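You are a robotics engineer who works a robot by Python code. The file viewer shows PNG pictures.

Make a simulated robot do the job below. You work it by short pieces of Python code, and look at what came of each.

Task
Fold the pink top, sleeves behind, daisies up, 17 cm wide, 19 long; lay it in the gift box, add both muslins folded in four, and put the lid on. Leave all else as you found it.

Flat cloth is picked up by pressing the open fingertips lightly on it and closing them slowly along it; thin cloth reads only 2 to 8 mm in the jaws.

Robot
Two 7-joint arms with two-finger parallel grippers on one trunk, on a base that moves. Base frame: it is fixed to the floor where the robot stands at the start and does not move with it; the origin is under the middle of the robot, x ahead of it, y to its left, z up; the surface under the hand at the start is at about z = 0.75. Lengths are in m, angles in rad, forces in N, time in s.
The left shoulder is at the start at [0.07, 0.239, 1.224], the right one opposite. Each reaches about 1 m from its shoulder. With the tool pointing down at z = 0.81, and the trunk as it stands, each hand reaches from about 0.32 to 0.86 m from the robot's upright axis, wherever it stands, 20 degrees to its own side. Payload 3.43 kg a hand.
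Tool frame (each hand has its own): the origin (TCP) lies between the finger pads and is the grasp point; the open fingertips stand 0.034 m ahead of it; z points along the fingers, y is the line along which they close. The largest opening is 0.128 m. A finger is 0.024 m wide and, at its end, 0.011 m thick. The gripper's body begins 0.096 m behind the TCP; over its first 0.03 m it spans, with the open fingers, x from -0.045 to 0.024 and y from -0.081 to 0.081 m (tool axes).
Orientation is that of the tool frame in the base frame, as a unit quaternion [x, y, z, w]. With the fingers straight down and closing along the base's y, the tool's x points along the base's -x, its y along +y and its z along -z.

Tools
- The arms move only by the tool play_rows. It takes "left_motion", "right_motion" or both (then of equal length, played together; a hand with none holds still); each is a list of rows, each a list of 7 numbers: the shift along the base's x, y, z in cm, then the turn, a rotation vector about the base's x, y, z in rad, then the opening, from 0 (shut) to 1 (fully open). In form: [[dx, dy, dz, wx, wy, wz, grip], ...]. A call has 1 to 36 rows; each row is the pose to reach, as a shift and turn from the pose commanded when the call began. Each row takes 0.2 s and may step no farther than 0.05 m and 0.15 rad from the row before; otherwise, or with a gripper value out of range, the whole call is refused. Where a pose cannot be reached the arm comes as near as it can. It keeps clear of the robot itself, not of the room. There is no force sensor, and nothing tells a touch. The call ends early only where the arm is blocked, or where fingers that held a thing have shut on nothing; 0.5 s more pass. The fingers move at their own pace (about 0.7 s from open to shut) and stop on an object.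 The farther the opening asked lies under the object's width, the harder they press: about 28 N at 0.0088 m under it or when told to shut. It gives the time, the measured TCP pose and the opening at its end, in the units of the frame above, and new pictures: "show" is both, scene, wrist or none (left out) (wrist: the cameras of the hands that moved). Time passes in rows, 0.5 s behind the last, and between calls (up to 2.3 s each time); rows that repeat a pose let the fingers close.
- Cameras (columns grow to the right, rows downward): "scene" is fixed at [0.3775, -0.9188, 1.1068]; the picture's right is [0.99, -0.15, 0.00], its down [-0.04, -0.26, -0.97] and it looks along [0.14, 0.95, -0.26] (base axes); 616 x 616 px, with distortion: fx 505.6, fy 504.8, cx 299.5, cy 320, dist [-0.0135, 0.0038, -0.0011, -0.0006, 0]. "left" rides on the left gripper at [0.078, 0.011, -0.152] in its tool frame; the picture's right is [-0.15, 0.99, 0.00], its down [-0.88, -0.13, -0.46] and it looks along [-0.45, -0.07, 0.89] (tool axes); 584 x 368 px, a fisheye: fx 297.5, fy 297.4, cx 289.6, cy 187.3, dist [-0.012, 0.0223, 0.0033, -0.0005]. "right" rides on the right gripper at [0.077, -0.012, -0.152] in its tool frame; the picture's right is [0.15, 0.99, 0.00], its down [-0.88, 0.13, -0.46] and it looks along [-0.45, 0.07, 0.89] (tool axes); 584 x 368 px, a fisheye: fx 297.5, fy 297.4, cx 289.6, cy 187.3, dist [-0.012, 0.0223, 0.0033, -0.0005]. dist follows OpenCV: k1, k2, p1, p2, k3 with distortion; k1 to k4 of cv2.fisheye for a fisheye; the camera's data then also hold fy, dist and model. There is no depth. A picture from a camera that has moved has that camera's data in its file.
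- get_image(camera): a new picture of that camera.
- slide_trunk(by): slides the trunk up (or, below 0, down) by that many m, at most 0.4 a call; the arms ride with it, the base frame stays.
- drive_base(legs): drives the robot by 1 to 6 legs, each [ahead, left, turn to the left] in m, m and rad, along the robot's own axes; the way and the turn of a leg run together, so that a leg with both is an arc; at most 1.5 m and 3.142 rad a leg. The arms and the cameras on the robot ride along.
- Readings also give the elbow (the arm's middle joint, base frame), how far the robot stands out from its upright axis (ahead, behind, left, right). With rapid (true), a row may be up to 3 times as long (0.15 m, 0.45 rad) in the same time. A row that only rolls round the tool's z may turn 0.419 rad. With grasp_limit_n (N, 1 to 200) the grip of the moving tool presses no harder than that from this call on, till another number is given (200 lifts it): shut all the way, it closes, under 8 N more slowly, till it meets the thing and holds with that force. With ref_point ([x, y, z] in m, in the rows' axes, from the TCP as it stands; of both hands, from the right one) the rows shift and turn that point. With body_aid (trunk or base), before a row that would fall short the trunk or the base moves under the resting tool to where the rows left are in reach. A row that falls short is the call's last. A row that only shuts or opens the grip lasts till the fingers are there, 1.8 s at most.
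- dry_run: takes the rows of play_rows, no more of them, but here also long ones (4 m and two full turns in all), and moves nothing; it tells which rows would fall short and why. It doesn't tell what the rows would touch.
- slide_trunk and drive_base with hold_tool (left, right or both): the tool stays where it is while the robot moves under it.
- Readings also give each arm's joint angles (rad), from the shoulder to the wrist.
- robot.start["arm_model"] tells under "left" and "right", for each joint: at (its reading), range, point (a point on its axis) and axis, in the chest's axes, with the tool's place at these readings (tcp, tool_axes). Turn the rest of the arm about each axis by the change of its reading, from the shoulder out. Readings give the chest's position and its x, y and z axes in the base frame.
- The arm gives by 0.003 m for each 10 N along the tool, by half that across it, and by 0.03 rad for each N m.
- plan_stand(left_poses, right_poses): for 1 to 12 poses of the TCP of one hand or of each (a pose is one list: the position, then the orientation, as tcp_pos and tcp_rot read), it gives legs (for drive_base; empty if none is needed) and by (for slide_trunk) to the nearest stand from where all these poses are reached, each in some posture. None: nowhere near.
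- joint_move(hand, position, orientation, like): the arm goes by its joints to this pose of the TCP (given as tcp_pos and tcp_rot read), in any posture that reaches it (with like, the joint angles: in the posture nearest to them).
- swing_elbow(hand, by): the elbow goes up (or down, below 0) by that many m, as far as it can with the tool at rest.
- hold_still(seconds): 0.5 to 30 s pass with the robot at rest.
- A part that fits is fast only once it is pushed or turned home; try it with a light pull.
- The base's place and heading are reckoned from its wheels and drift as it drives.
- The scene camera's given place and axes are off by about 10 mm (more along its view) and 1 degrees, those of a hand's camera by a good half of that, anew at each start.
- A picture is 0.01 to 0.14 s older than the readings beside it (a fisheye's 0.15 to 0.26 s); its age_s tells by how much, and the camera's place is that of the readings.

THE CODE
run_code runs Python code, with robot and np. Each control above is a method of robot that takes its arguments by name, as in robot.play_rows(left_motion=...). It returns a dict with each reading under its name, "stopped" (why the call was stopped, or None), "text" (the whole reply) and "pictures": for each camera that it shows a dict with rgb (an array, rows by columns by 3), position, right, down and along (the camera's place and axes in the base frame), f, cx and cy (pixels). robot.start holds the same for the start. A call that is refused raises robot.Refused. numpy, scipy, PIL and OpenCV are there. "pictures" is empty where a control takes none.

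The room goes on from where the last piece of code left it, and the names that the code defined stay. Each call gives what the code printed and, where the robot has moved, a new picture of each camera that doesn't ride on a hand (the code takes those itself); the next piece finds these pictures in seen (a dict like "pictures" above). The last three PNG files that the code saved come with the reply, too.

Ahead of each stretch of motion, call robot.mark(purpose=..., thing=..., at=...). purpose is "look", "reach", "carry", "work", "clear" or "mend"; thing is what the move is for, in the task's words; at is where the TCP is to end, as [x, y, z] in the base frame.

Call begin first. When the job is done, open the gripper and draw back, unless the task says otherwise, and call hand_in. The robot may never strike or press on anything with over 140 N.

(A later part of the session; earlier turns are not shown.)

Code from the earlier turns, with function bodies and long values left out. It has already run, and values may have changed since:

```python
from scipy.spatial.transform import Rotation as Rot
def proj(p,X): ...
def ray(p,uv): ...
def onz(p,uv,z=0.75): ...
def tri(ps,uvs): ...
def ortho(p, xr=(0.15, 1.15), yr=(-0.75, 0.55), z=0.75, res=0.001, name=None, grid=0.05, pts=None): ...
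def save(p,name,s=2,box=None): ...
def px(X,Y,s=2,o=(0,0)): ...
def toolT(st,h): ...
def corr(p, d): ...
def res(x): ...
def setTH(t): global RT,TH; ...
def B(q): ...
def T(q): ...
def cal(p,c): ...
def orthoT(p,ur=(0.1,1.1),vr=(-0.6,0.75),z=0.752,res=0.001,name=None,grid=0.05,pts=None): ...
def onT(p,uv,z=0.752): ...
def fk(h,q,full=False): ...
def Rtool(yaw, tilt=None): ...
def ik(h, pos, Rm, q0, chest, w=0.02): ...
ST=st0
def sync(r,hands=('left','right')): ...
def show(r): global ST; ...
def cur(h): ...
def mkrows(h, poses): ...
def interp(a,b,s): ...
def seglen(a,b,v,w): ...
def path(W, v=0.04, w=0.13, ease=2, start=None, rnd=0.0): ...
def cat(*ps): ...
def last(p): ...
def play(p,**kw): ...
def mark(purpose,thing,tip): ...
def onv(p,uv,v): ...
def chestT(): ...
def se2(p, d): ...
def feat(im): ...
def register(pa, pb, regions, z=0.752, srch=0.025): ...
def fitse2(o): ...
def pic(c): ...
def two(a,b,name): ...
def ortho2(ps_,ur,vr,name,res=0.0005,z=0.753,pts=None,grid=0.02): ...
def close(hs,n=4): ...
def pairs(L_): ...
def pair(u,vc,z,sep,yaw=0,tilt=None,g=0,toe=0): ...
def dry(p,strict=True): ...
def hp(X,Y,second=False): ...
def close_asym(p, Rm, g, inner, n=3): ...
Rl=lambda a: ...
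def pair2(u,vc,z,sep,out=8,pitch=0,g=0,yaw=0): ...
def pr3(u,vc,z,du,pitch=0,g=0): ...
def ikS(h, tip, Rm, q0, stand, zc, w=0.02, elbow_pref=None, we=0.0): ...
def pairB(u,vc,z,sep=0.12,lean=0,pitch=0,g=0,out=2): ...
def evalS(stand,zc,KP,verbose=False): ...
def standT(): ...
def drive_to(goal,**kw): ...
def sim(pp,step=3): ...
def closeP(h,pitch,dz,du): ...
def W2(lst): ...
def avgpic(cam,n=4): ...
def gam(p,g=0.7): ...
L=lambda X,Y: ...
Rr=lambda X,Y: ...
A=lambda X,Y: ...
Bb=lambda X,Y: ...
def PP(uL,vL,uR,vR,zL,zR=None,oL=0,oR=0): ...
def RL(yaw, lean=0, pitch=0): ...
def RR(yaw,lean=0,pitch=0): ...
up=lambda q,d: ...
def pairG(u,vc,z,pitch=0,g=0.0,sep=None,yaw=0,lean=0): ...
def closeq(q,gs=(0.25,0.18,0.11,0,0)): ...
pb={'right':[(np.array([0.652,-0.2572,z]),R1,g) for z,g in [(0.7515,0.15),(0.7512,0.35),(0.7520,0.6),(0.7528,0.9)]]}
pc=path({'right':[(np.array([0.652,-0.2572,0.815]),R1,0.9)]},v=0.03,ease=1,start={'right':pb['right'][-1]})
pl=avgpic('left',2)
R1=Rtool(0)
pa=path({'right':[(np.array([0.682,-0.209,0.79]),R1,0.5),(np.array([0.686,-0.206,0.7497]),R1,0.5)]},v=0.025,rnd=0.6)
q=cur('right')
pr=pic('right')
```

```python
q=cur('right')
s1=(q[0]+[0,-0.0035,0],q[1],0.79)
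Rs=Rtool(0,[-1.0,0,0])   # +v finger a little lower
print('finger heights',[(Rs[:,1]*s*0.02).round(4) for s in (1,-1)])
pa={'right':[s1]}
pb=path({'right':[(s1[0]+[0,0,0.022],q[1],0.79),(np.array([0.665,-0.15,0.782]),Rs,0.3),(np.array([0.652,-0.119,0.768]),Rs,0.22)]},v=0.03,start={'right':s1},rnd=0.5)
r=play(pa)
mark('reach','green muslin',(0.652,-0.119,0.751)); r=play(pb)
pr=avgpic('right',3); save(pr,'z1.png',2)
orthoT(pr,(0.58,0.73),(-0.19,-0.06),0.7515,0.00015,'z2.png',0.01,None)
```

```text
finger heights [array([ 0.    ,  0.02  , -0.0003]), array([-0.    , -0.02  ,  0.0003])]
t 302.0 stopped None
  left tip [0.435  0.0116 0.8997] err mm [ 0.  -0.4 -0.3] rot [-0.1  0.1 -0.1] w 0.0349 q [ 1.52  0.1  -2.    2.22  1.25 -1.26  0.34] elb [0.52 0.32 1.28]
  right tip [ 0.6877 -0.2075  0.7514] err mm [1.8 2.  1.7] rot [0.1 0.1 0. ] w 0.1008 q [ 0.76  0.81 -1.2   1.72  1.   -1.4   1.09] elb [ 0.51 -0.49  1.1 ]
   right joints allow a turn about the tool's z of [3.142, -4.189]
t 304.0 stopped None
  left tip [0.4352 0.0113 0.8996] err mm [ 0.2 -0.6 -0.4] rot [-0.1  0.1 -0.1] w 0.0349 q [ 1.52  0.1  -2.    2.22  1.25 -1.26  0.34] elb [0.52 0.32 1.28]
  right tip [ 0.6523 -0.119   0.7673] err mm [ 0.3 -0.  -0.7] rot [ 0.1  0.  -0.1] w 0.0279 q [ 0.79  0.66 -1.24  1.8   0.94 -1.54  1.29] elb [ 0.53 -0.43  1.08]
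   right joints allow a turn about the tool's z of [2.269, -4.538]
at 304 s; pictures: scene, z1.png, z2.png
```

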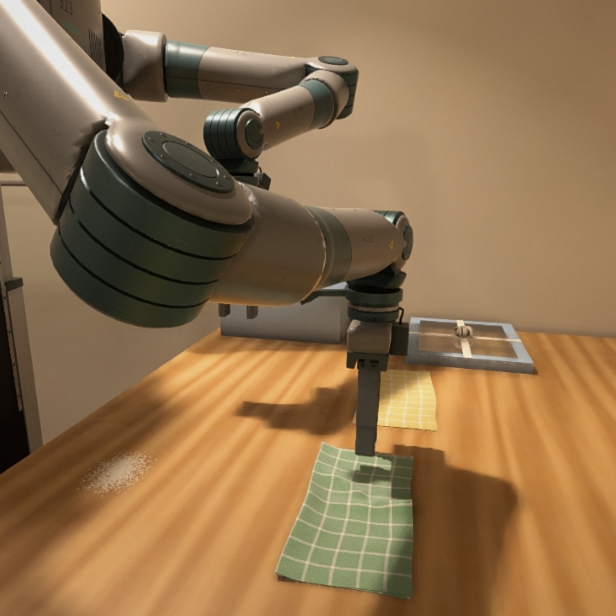

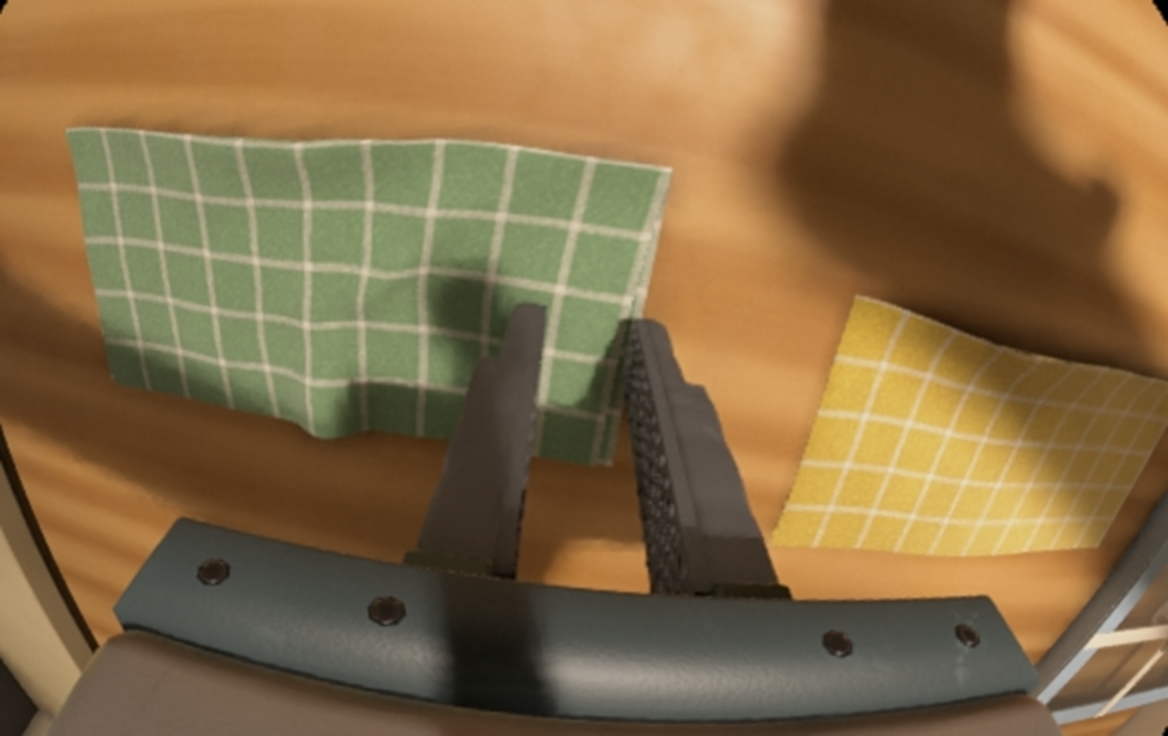

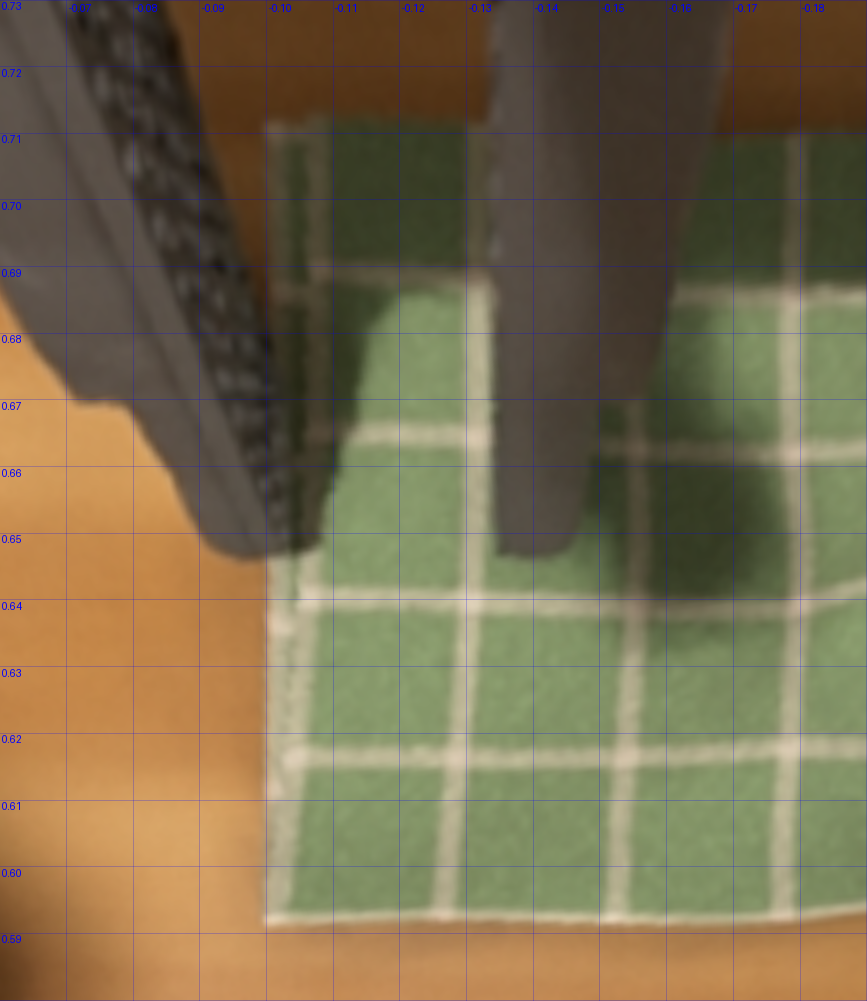

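```python
g=0.22
gp=np.array([0.655,-0.1171,0.7493])
pa=path({'right':[(gp,Rs,g)]},v=0.012,ease=1); r=play(pa)
pr=pic('right'); orthoT(pr,(0.58,0.73),(-0.19,-0.06),0.7515,0.0002,'z2.png',0.01,None)
```

```text
t 304.9 stopped None
  left tip [0.4347 0.0115 0.8999] err mm [-0.3 -0.5 -0.1] rot [-0.1  0.1 -0.1] w 0.0349 q [ 1.52  0.1  -2.    2.22  1.25 -1.26  0.34] elb [0.52 0.32 1.28]
  right tip [ 0.6552 -0.1169  0.7511] err mm [0.3 0.1 1.8] rot [ 0.2  0.1 -0.1] w 0.0277 q [ 0.78  0.64 -1.25  1.75  0.93 -1.51  1.27] elb [ 0.53 -0.42  1.07]
   right joints allow a turn about the tool's z of [2.793, -4.538]
at 305 s; pictures: scene, z2.png
```

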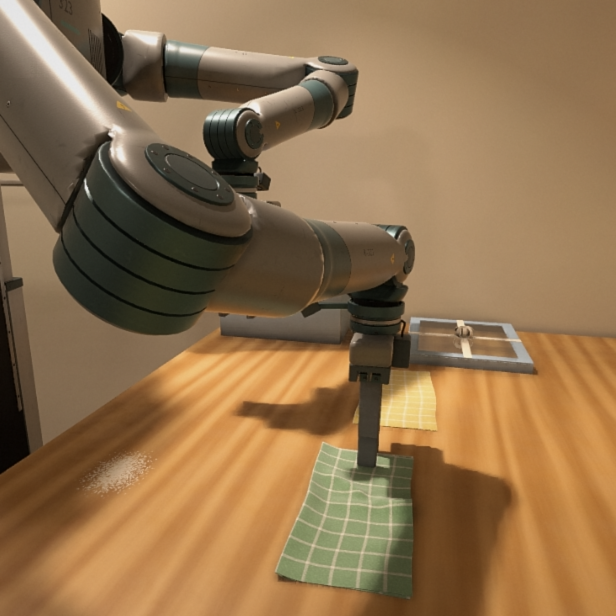

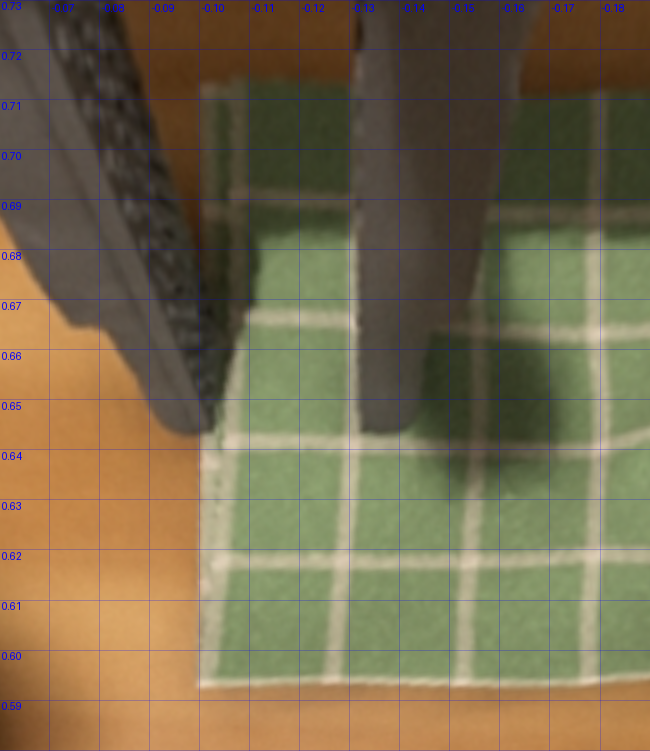

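```python
def scoop(p,Rm,g,inner,ws=(0.020,0.013)):
    w=g*0.128; out=[]
    for wi in ws: out.append((np.asarray(p)+np.asarray(inner)*(w-wi)/2,Rm,wi/0.128))
    e=np.asarray(p)+np.asarray(inner)*(w-0.003)/2
    return out+[(e,Rm,0.0),(e,Rm,0.0)]
pc={'right':scoop(gp,Rs,g,(0,-1,0))}
e=pc['right'][-1]
pu=path({'right':[(e[0]+[0,-0.012,0.032],Rtool(0),0.0)]},v=0.018,ease=1,start={'right':e})
mark('work','green muslin',(0.655,-0.33,0.76)); r=play(cat(pc,pu))
pl=avgpic('left',2); pr=avgpic('right',2); two(pl,pr,'z1.png')
save(pic('scene'),'z2.png',4,(250,400,470,616))
```

```text
t 306.8 stopped None
  left tip [0.4353 0.0114 0.8996] err mm [ 0.3 -0.6 -0.4] rot [-0.1  0.1 -0.1] w 0.0349 q [ 1.52  0.1  -2.    2.22  1.25 -1.26  0.34] elb [0.52 0.32 1.28]
  right tip [ 0.6556 -0.1412  0.7808] err mm [ 0.7  0.6 -0.5] rot [-0.3  0.2 -0.1] w 0.0021 q [ 0.8   0.72 -1.23  1.83  0.98 -1.52  1.27] elb [ 0.53 -0.45  1.09]
   right joints allow a turn about the tool's z of [2.269, -4.538]
at 307 s; pictures: scene, z1.png, z2.png
```

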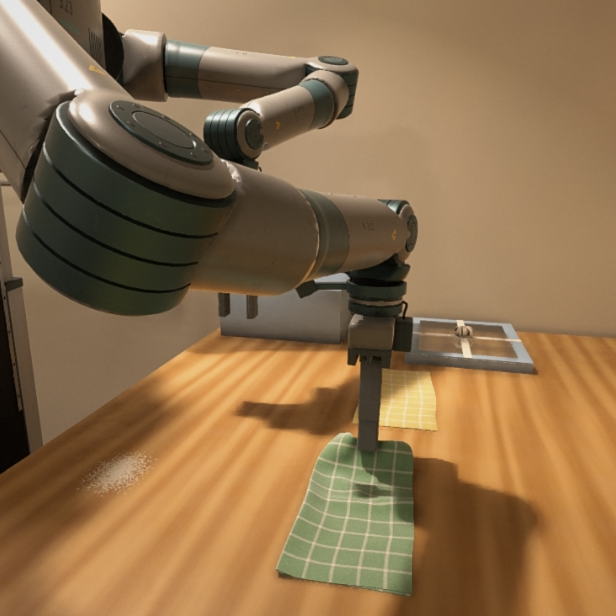

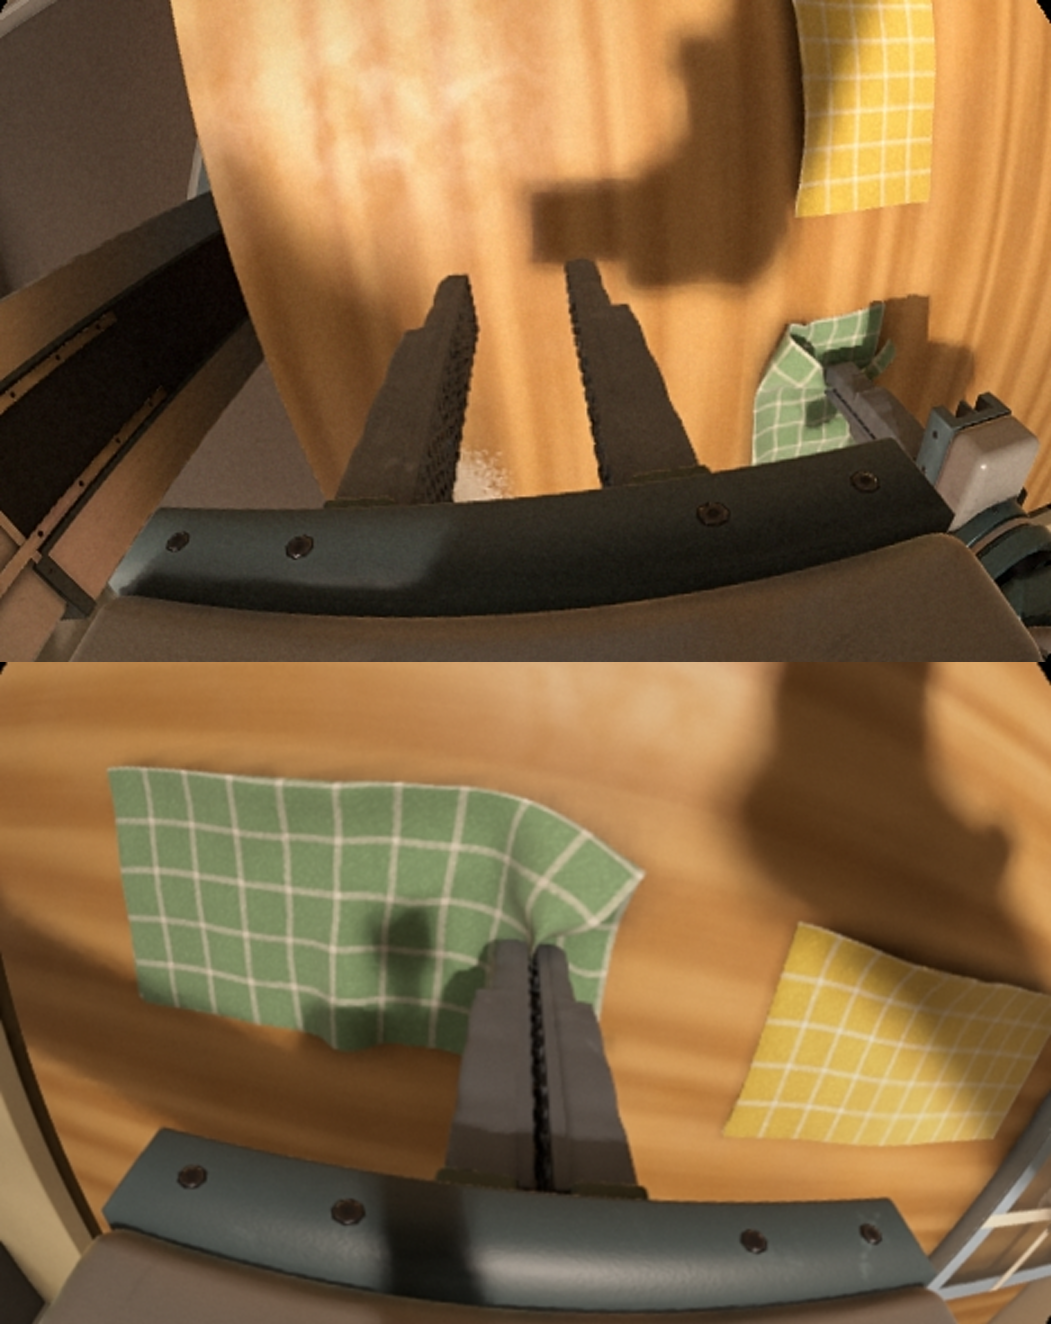

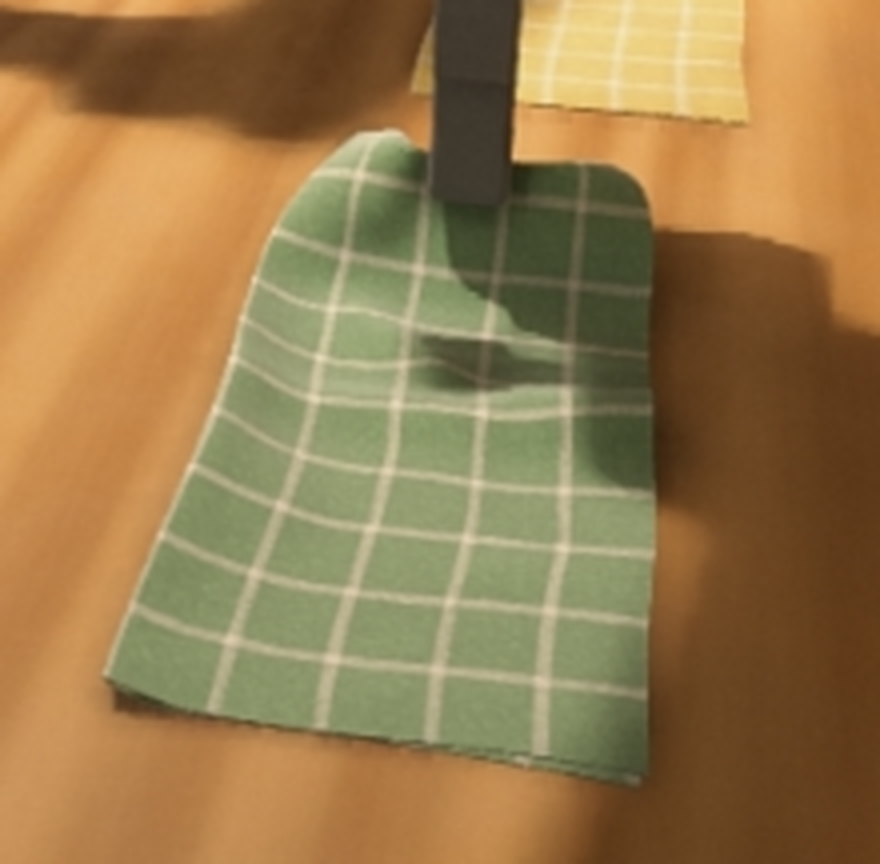

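```python
pa=path({'right':[(np.array([0.655,-0.127,0.765]),Rs,0.0),(np.array([0.655,-0.1255,0.7535]),Rs,0.0)]},v=0.015,ease=1)
pb={'right':[(np.array([0.655,v_,z]),Rs,g) for v_,z,g in [(-0.121,0.7515,0.11),(-0.116,0.7508,0.17),(-0.111,0.7508,0.25),(-0.107,0.751,0.31)]]}
pc=path({'right':[(np.array([0.655,-0.107,0.775]),Rtool(0),0.35),(np.array([0.658,-0.19,0.785]),Rtool(0),0.7),(np.array([0.66,-0.222,0.775]),Rtool(0),0.75)]},v=0.03,start={'right':pb['right'][-1]},rnd=0.5)
mark('mend','green muslin',(0.655,-0.12,0.752)); r=play(cat(pa,pb))
mark('reach','green muslin',(0.66,-0.222,0.75)); r=play(pc)
pr=avgpic('right',2); save(pr,'z1.png',2)
orthoT(pr,(0.56,0.76),(-0.38,-0.07),0.752,0.0003,'z2.png',0.02,None)
```

```text
t 308.8 stopped None
  left tip [0.4351 0.0114 0.8995] err mm [ 0.2 -0.5 -0.5] rot [-0.1  0.1 -0.1] w 0.0349 q [ 1.52  0.1  -2.    2.22  1.25 -1.26  0.34] elb [0.52 0.32 1.28]
  right tip [ 0.6552 -0.107   0.7512] err mm [0.3 0.  0.2] rot [0.  0.2 0. ] w 0.0393 q [ 0.79  0.62 -1.25  1.74  0.92 -1.52  1.28] elb [ 0.53 -0.41  1.07]
   right joints allow a turn about the tool's z of [2.793, -4.538]
t 311.0 stopped None
  left tip [0.4352 0.0115 0.8996] err mm [ 0.3 -0.5 -0.4] rot [-0.1  0.1 -0.1] w 0.0349 q [ 1.52  0.1  -2.    2.22  1.25 -1.26  0.34] elb [0.52 0.32 1.28]
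  right tip [ 0.6603 -0.222   0.7745] err mm [ 0.5  0.1 -0.5] rot [-0.3  0.3  0.2] w 0.0972 q [ 0.76  0.88 -1.2   1.85  1.01 -1.44  1.15] elb [ 0.5  -0.51  1.11]
   right joints allow a turn about the tool's z of [2.443, -4.363]
at 311 s; pictures: scene, z1.png, z2.png
```

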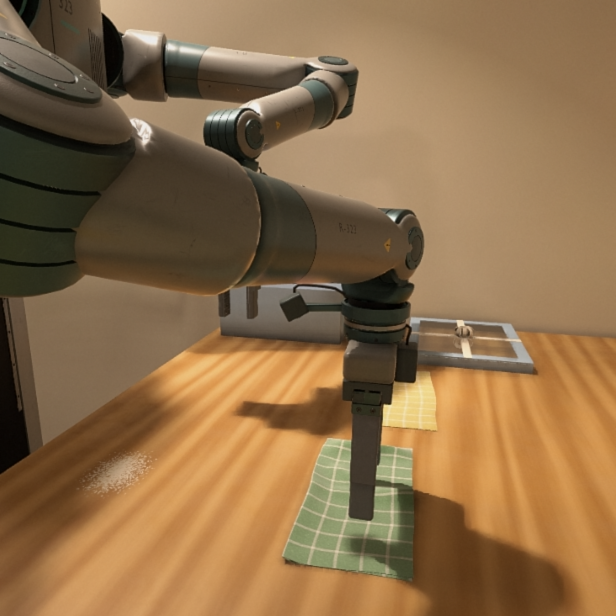

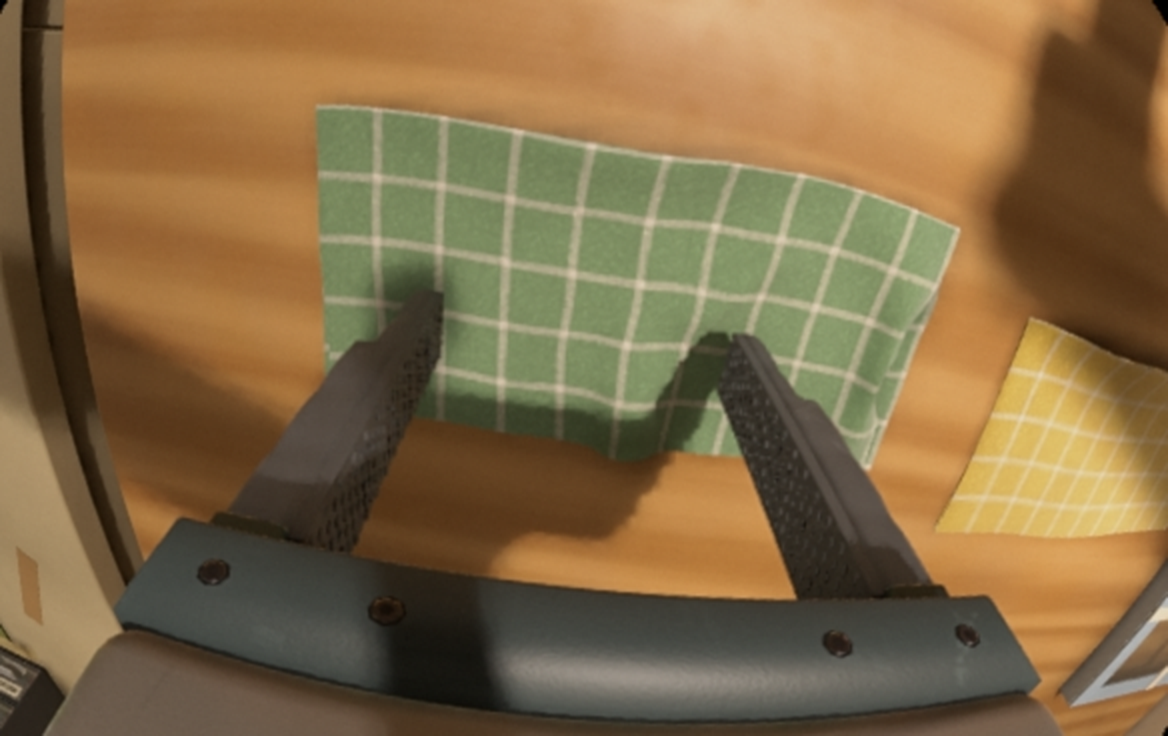

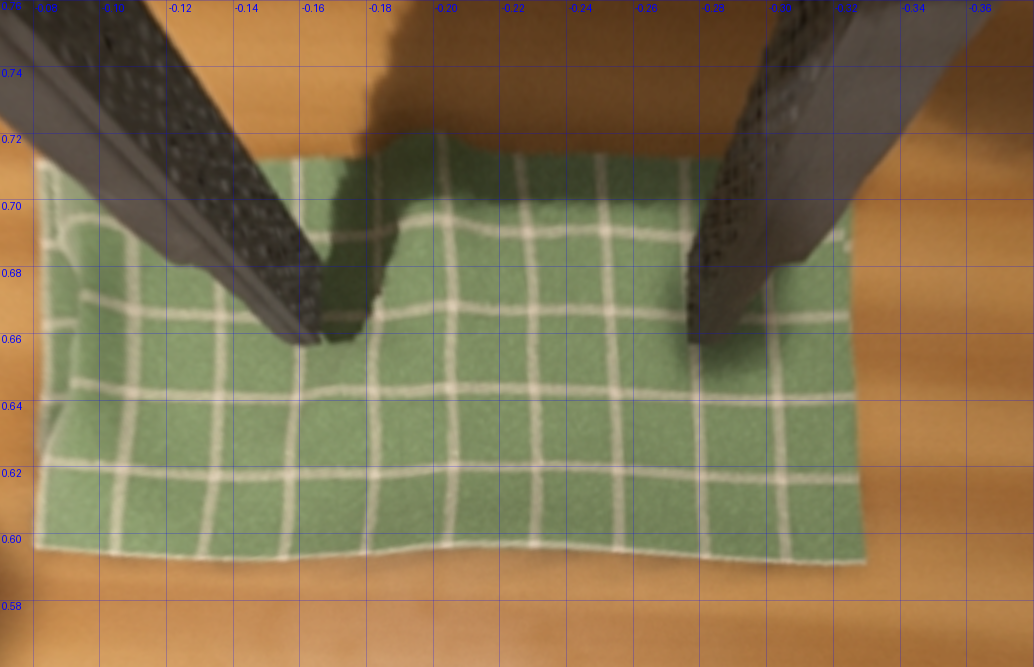

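```python
R1=Rtool(0); gp=np.array([0.656,-0.2035,0.7475])
r=play(path({'right':[(gp,R1,0.76)]},v=0.014,ease=1))
mark('work','green muslin',(0.66,-0.2,0.9))
r=play({'right':[(gp,R1,0.70),(gp,R1,0.64),(gp,R1,0.58)]})
pr=avgpic('right',2); save(pr,'z1.png',2)
save(pic('scene'),'z2.png',4,(250,400,470,616))
```

```text
t 312.4 stopped None
  left tip [0.4348 0.0112 0.8995] err mm [-0.1 -0.8 -0.5] rot [-0.1  0.1 -0.1] w 0.0349 q [ 1.52  0.1  -2.    2.22  1.25 -1.26  0.34] elb [0.52 0.32 1.28]
  right tip [ 0.6575 -0.2038  0.7511] err mm [ 1.5 -0.3  3.6] rot [0. 0. 0.] w 0.097 q [ 0.73  0.83 -1.22  1.81  0.97 -1.41  1.16] elb [ 0.5  -0.5   1.09]
   right joints allow a turn about the tool's z of [3.142, -4.363]
t 313.8 stopped None
  left tip [0.4348 0.0116 0.8997] err mm [-0.1 -0.3 -0.3] rot [-0.1  0.1 -0.1] w 0.0349 q [ 1.52  0.1  -2.    2.22  1.25 -1.26  0.34] elb [0.52 0.32 1.28]
  right tip [ 0.6574 -0.2027  0.7511] err mm [1.6 0.9 3.6] rot [-0.   0.2  0. ] w 0.0737 q [ 0.73  0.83 -1.22  1.8   0.97 -1.41  1.16] elb [ 0.5  -0.49  1.09]
   right joints allow a turn about the tool's z of [3.142, -4.363]
at 314 s; pictures: scene, z1.png, z2.png
```

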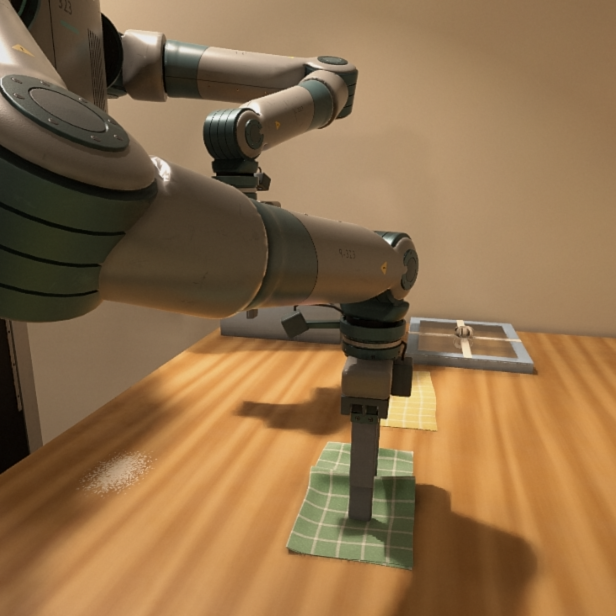

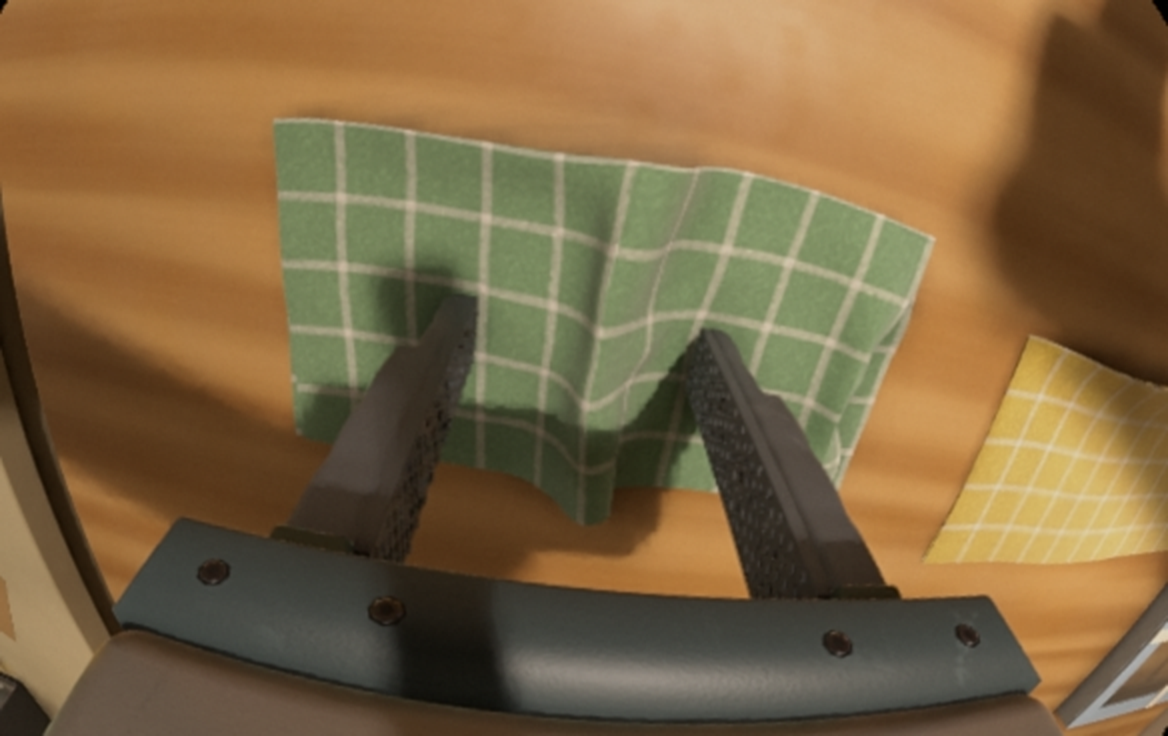

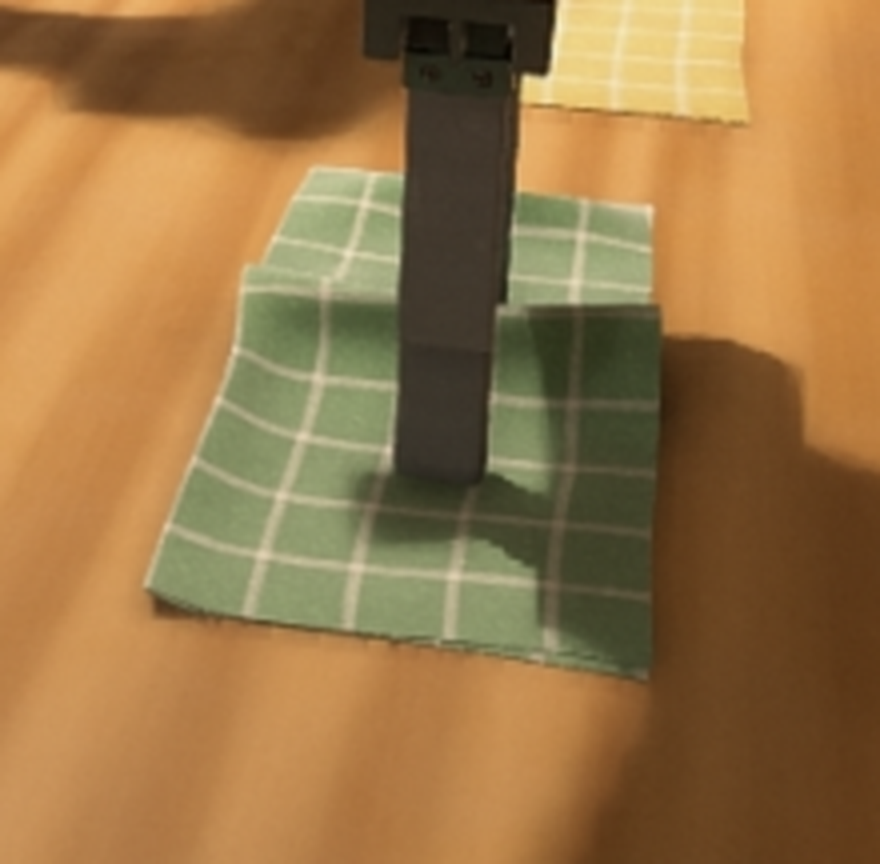

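```python
gq=gp+[0,0,0.0008]
pc={'right':[(gq,R1,g) for g in (0.48,0.38,0.28,0.18,0.10,0,0)]}
pu=path({'right':[(gq+[0,0,0.045],R1,0.0)]},v=0.02,start={'right':pc['right'][-1]})
r=play(cat(pc,pu))
pl=avgpic('left',2); pr=avgpic('right',2); two(pl,pr,'z1.png')
save(pic('scene'),'z2.png',4,(250,400,470,616))
```

```text
t 318.5 stopped None
  left tip [0.4352 0.0115 0.8997] err mm [ 0.3 -0.5 -0.3] rot [-0.1  0.1 -0.1] w 0.0349 q [ 1.52  0.1  -2.    2.22  1.25 -1.26  0.34] elb [0.52 0.32 1.28]
  right tip [ 0.6563 -0.2029  0.7932] err mm [ 0.4  0.7 -0.1] rot [-0.2  0.2 -0.1] w 0.0086 q [ 0.78  0.86 -1.21  1.89  1.02 -1.48  1.2 ] elb [ 0.51 -0.5   1.11]
   right joints allow a turn about the tool's z of [2.269, -4.363]
at 318 s; pictures: scene, z1.png, z2.png
```

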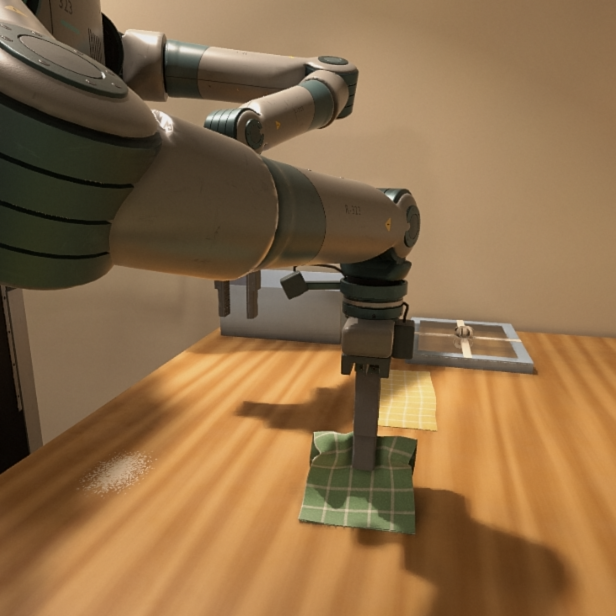

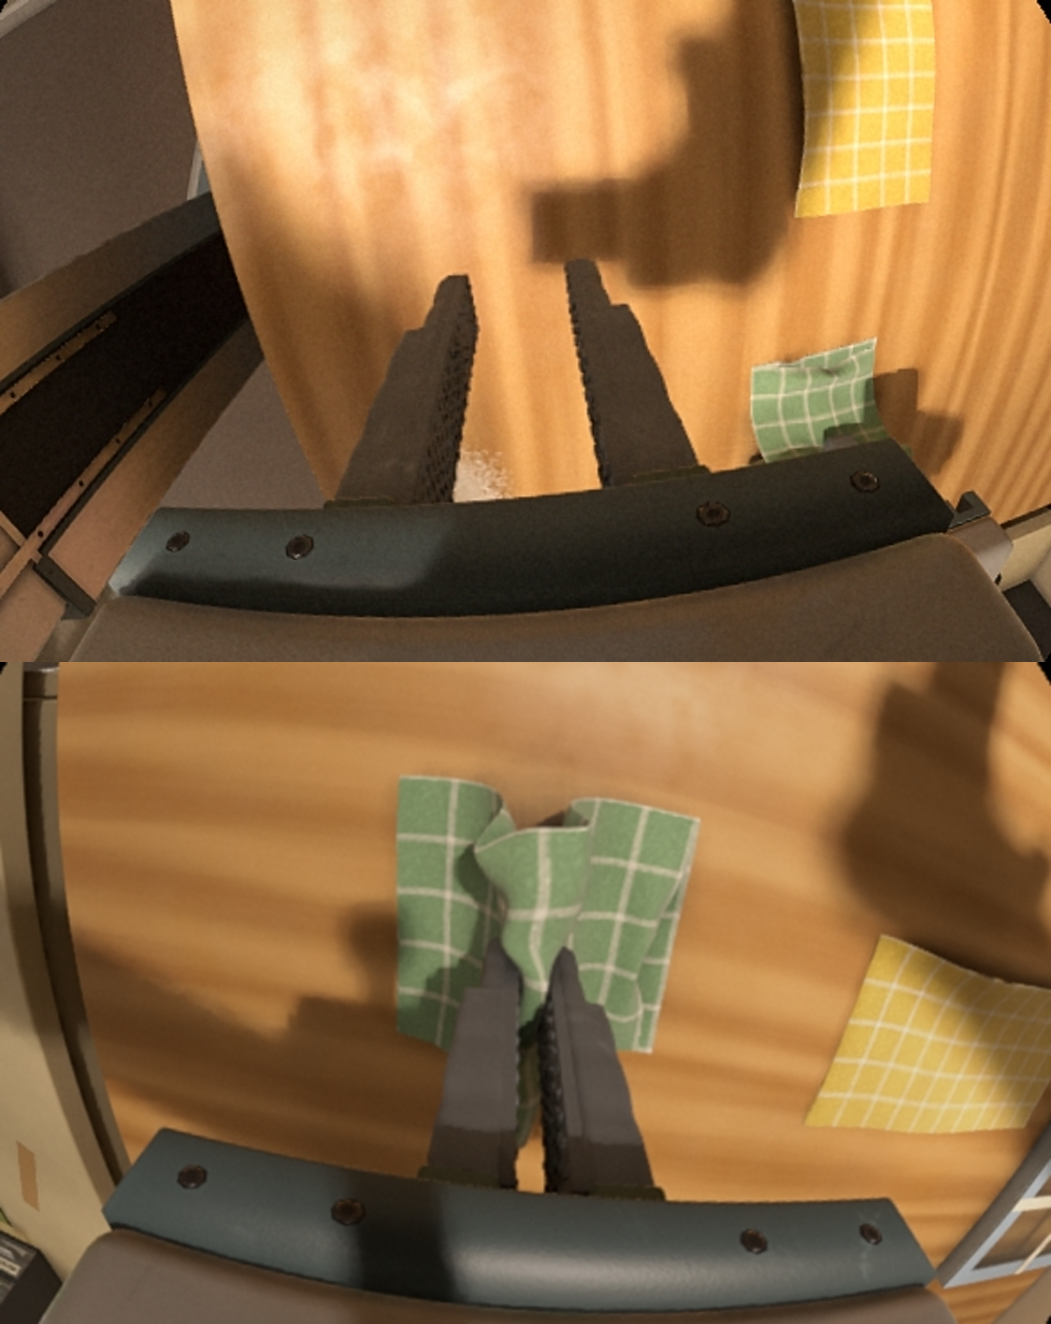

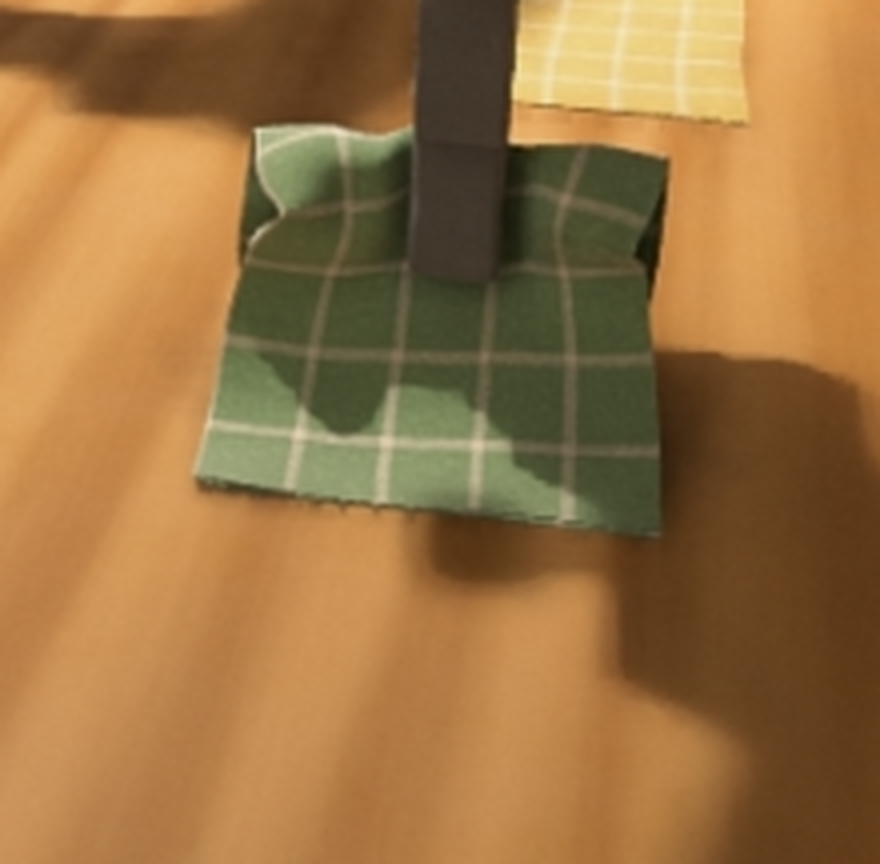

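```python
mark('carry','green muslin',(0.40,0.50,0.82))
pu=path({'right':[(np.array([0.658,-0.198,0.86]),Rtool(2),0.0),(np.array([0.666,-0.16,0.97]),Rtool(15),0.0)]},v=0.035,rnd=0.8)
sim(pu,2); dry(pu); r=play(pu)
pl=avgpic('left',2); pr=avgpic('right',2); two(pl,pr,'z1.png')
save(pic('scene'),'z2.png',4,(260,200,480,420))
```

```text
right q end [ 1.07  0.81 -1.13  2.02  1.3  -1.77  1.09] q4 1.89 2.02 elbow min [ 0.51 -0.51  1.12] max [ 0.56 -0.48  1.18] err 0.0
dry 8 every row is in reach
t 320.5 stopped None
  left tip [0.4351 0.0114 0.8996] err mm [ 0.2 -0.5 -0.4] rot [-0.1  0.1 -0.1] w 0.0349 q [ 1.52  0.1  -2.    2.22  1.25 -1.26  0.34] elb [0.52 0.32 1.28]
  right tip [ 0.6661 -0.1598  0.9696] err mm [ 0.3  0.2 -0.4] rot [ 0.   0.3 -0.2] w 0.0086 q [ 1.07  0.82 -1.12  2.05  1.3  -1.78  1.1 ] elb [ 0.56 -0.48  1.18]
   right joints allow a turn about the tool's z of [1.92, -4.014]
at 321 s; pictures: scene, z1.png, z2.png
```

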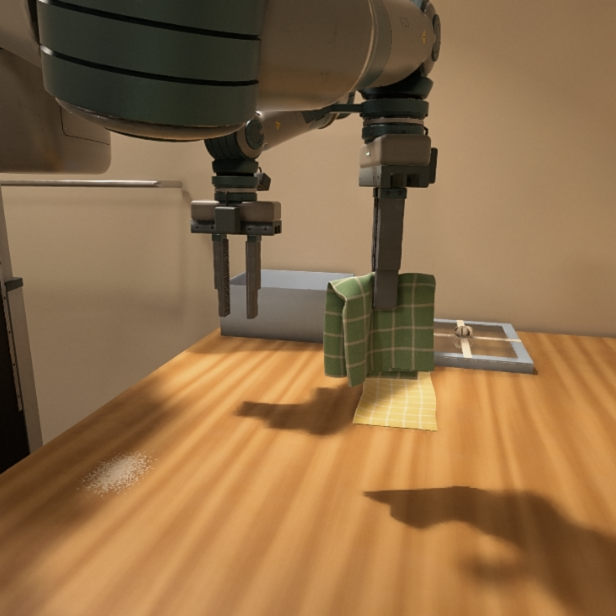

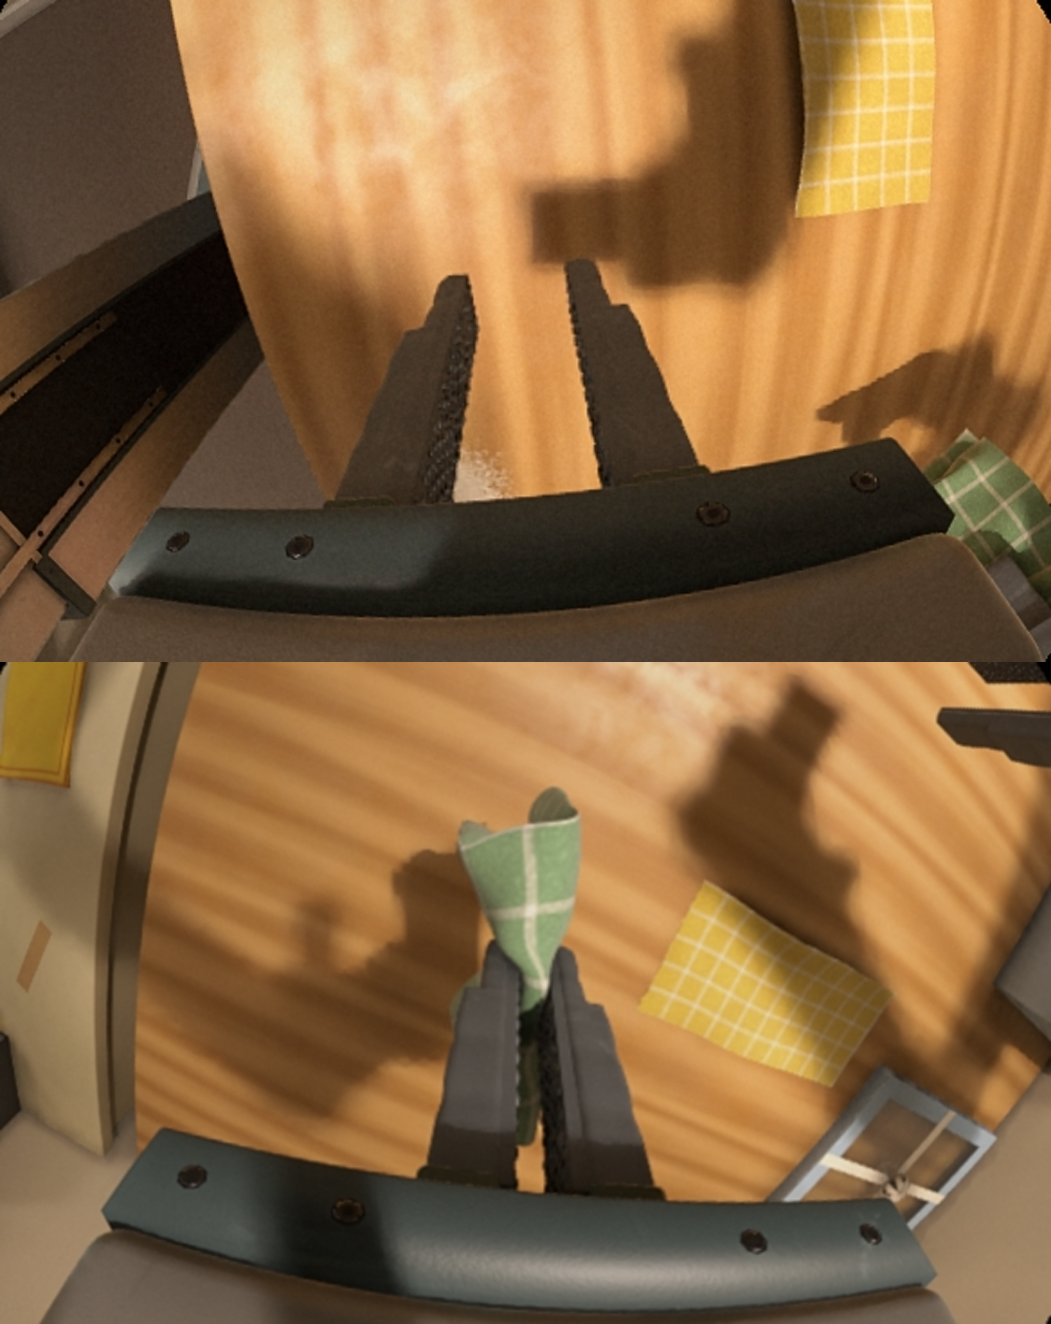

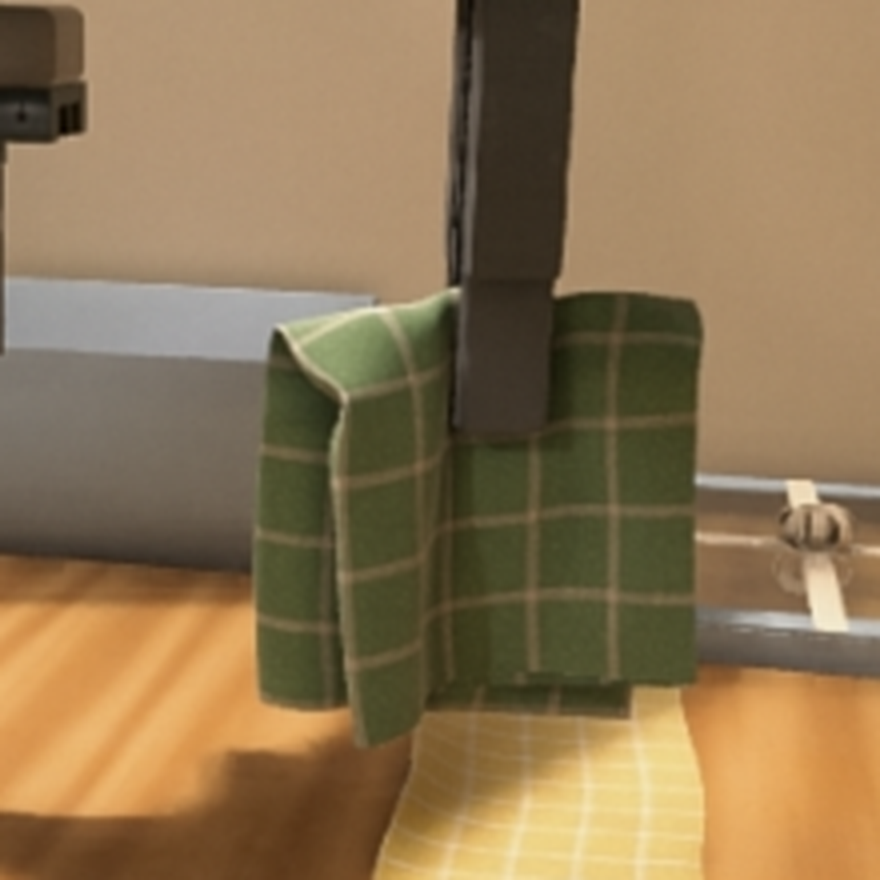

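```python
print('near edge',[onT(pl,hp(X,Y,False),0.75)[0].round(3) for X,Y in [(172,5),(196,130),(215,215),(248,320),(290,425),(328,500)]])
s=standT(); Rz=Rot.from_euler('z',s[2],degrees=True).as_matrix()
# column edges: intersect rays with the column's front plane x=-0.072 (robot frame)
o=Rz.T@(T(pl['position'])-[s[0],s[1],0])
for X,Y in [(260,358),(200,435),(145,510),(205,200),(100,240),(10,280)]:
    d=Rz.T@RT.T@ray(pl,hp(X,Y,False))[0]; print((X,Y),(o+d*(-0.072-o[0])/d[0]).round(3))
SB=(0.085,-0.062,70)
q=np.array(ST['right_joint angles'])
for n,tp,Rm in [('box',(0.33,0.5,0.90),Rtool(90)),('box lo',(0.42,0.5,0.81),RR(0,0,35)),('yel',(0.686,0.105,0.75),Rtool(0)),('yel180',(0.686,0.105,0.75),Rtool(180)),('knob',(0.822,0.418,0.777),Rtool(0)),('knob90',(0.822,0.418,0.777),Rtool(90)),('lid',(0.40,0.48,0.88),Rtool(90))]:
    q,e,pts=ikS('right',np.array(tp),Rm,q,SB,1.318); print(n,q.round(2),round(e,4),pts[3].round(2))
```

```text
near edge [array([0.227, 0.208, 0.75 ]), array([0.223, 0.115, 0.75 ]), array([0.218, 0.052, 0.75 ]), array([ 0.215, -0.032,  0.75 ]), array([ 0.213, -0.13 ,  0.75 ]), array([ 0.214, -0.216,  0.75 ])]
(260, 358) [-0.072 -0.109  0.519]
(200, 435) [-0.072 -0.11   0.689]
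(145, 510) [-0.072 -0.11   0.809]
(205, 200) [-0.072  0.112  0.44 ]
(100, 240) [-0.072  0.125  0.654]
(10, 280) [-0.072  0.132  0.781]
box [ 1.13  0.3  -1.3   1.54  1.14 -1.68  0.81] 0.0 [0.55 0.25 1.15]
box lo [ 0.87  0.44 -0.96  1.09  1.52 -1.43  0.06] 0.0 [0.59 0.17 1.08]
yel [ 0.29  1.35 -1.    1.92  1.07 -1.03  1.86] 0.0001 [ 0.74 -0.17  1.21]
yel180 [ 0.48  1.37 -1.22  1.92  1.08 -0.98 -1.25] 0.0001 [ 0.74 -0.16  1.22]
knob [ 0.99  0.63 -0.95  0.63  1.1  -1.35  1.13] 0.0 [0.66 0.14 1.14]
knob90 [ 1.01  0.64 -1.05  0.63  1.18 -1.32 -0.43] 0.0001 [0.66 0.14 1.14]
lid [ 0.97  0.39 -1.1   1.58  1.02 -1.76  0.65] 0.0 [0.58 0.2  1.1 ]
at 321 s; pictures: none, as the robot has not moved
```

```python
r=drive_to((0.092,-0.064,67.5))
pl=avgpic('left',2); pr=avgpic('right',2); two(pl,pr,'z1.png')
```

```text
t 323.9 stopped None
  left tip [0.2473 0.2489 0.8994] err mm [-187.8  236.9   -0.6] rot [-0.1 -0.1 54.4] w 0.0349 q [ 1.52  0.1  -2.    2.22  1.25 -1.26  0.34] elb [0.04 0.49 1.28]
  right tip [0.5214 0.3376 0.9694] err mm [-144.7  497.8   -0.6] rot [-0.3  0.  54.7] w 0.0084 q [ 1.08  0.82 -1.12  2.04  1.3  -1.78  1.09] elb [0.72 0.07 1.18]
stand [ 9.3000e-02 -6.1000e-02  6.8079e+01]
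at 324 s; pictures: scene, z1.png
```

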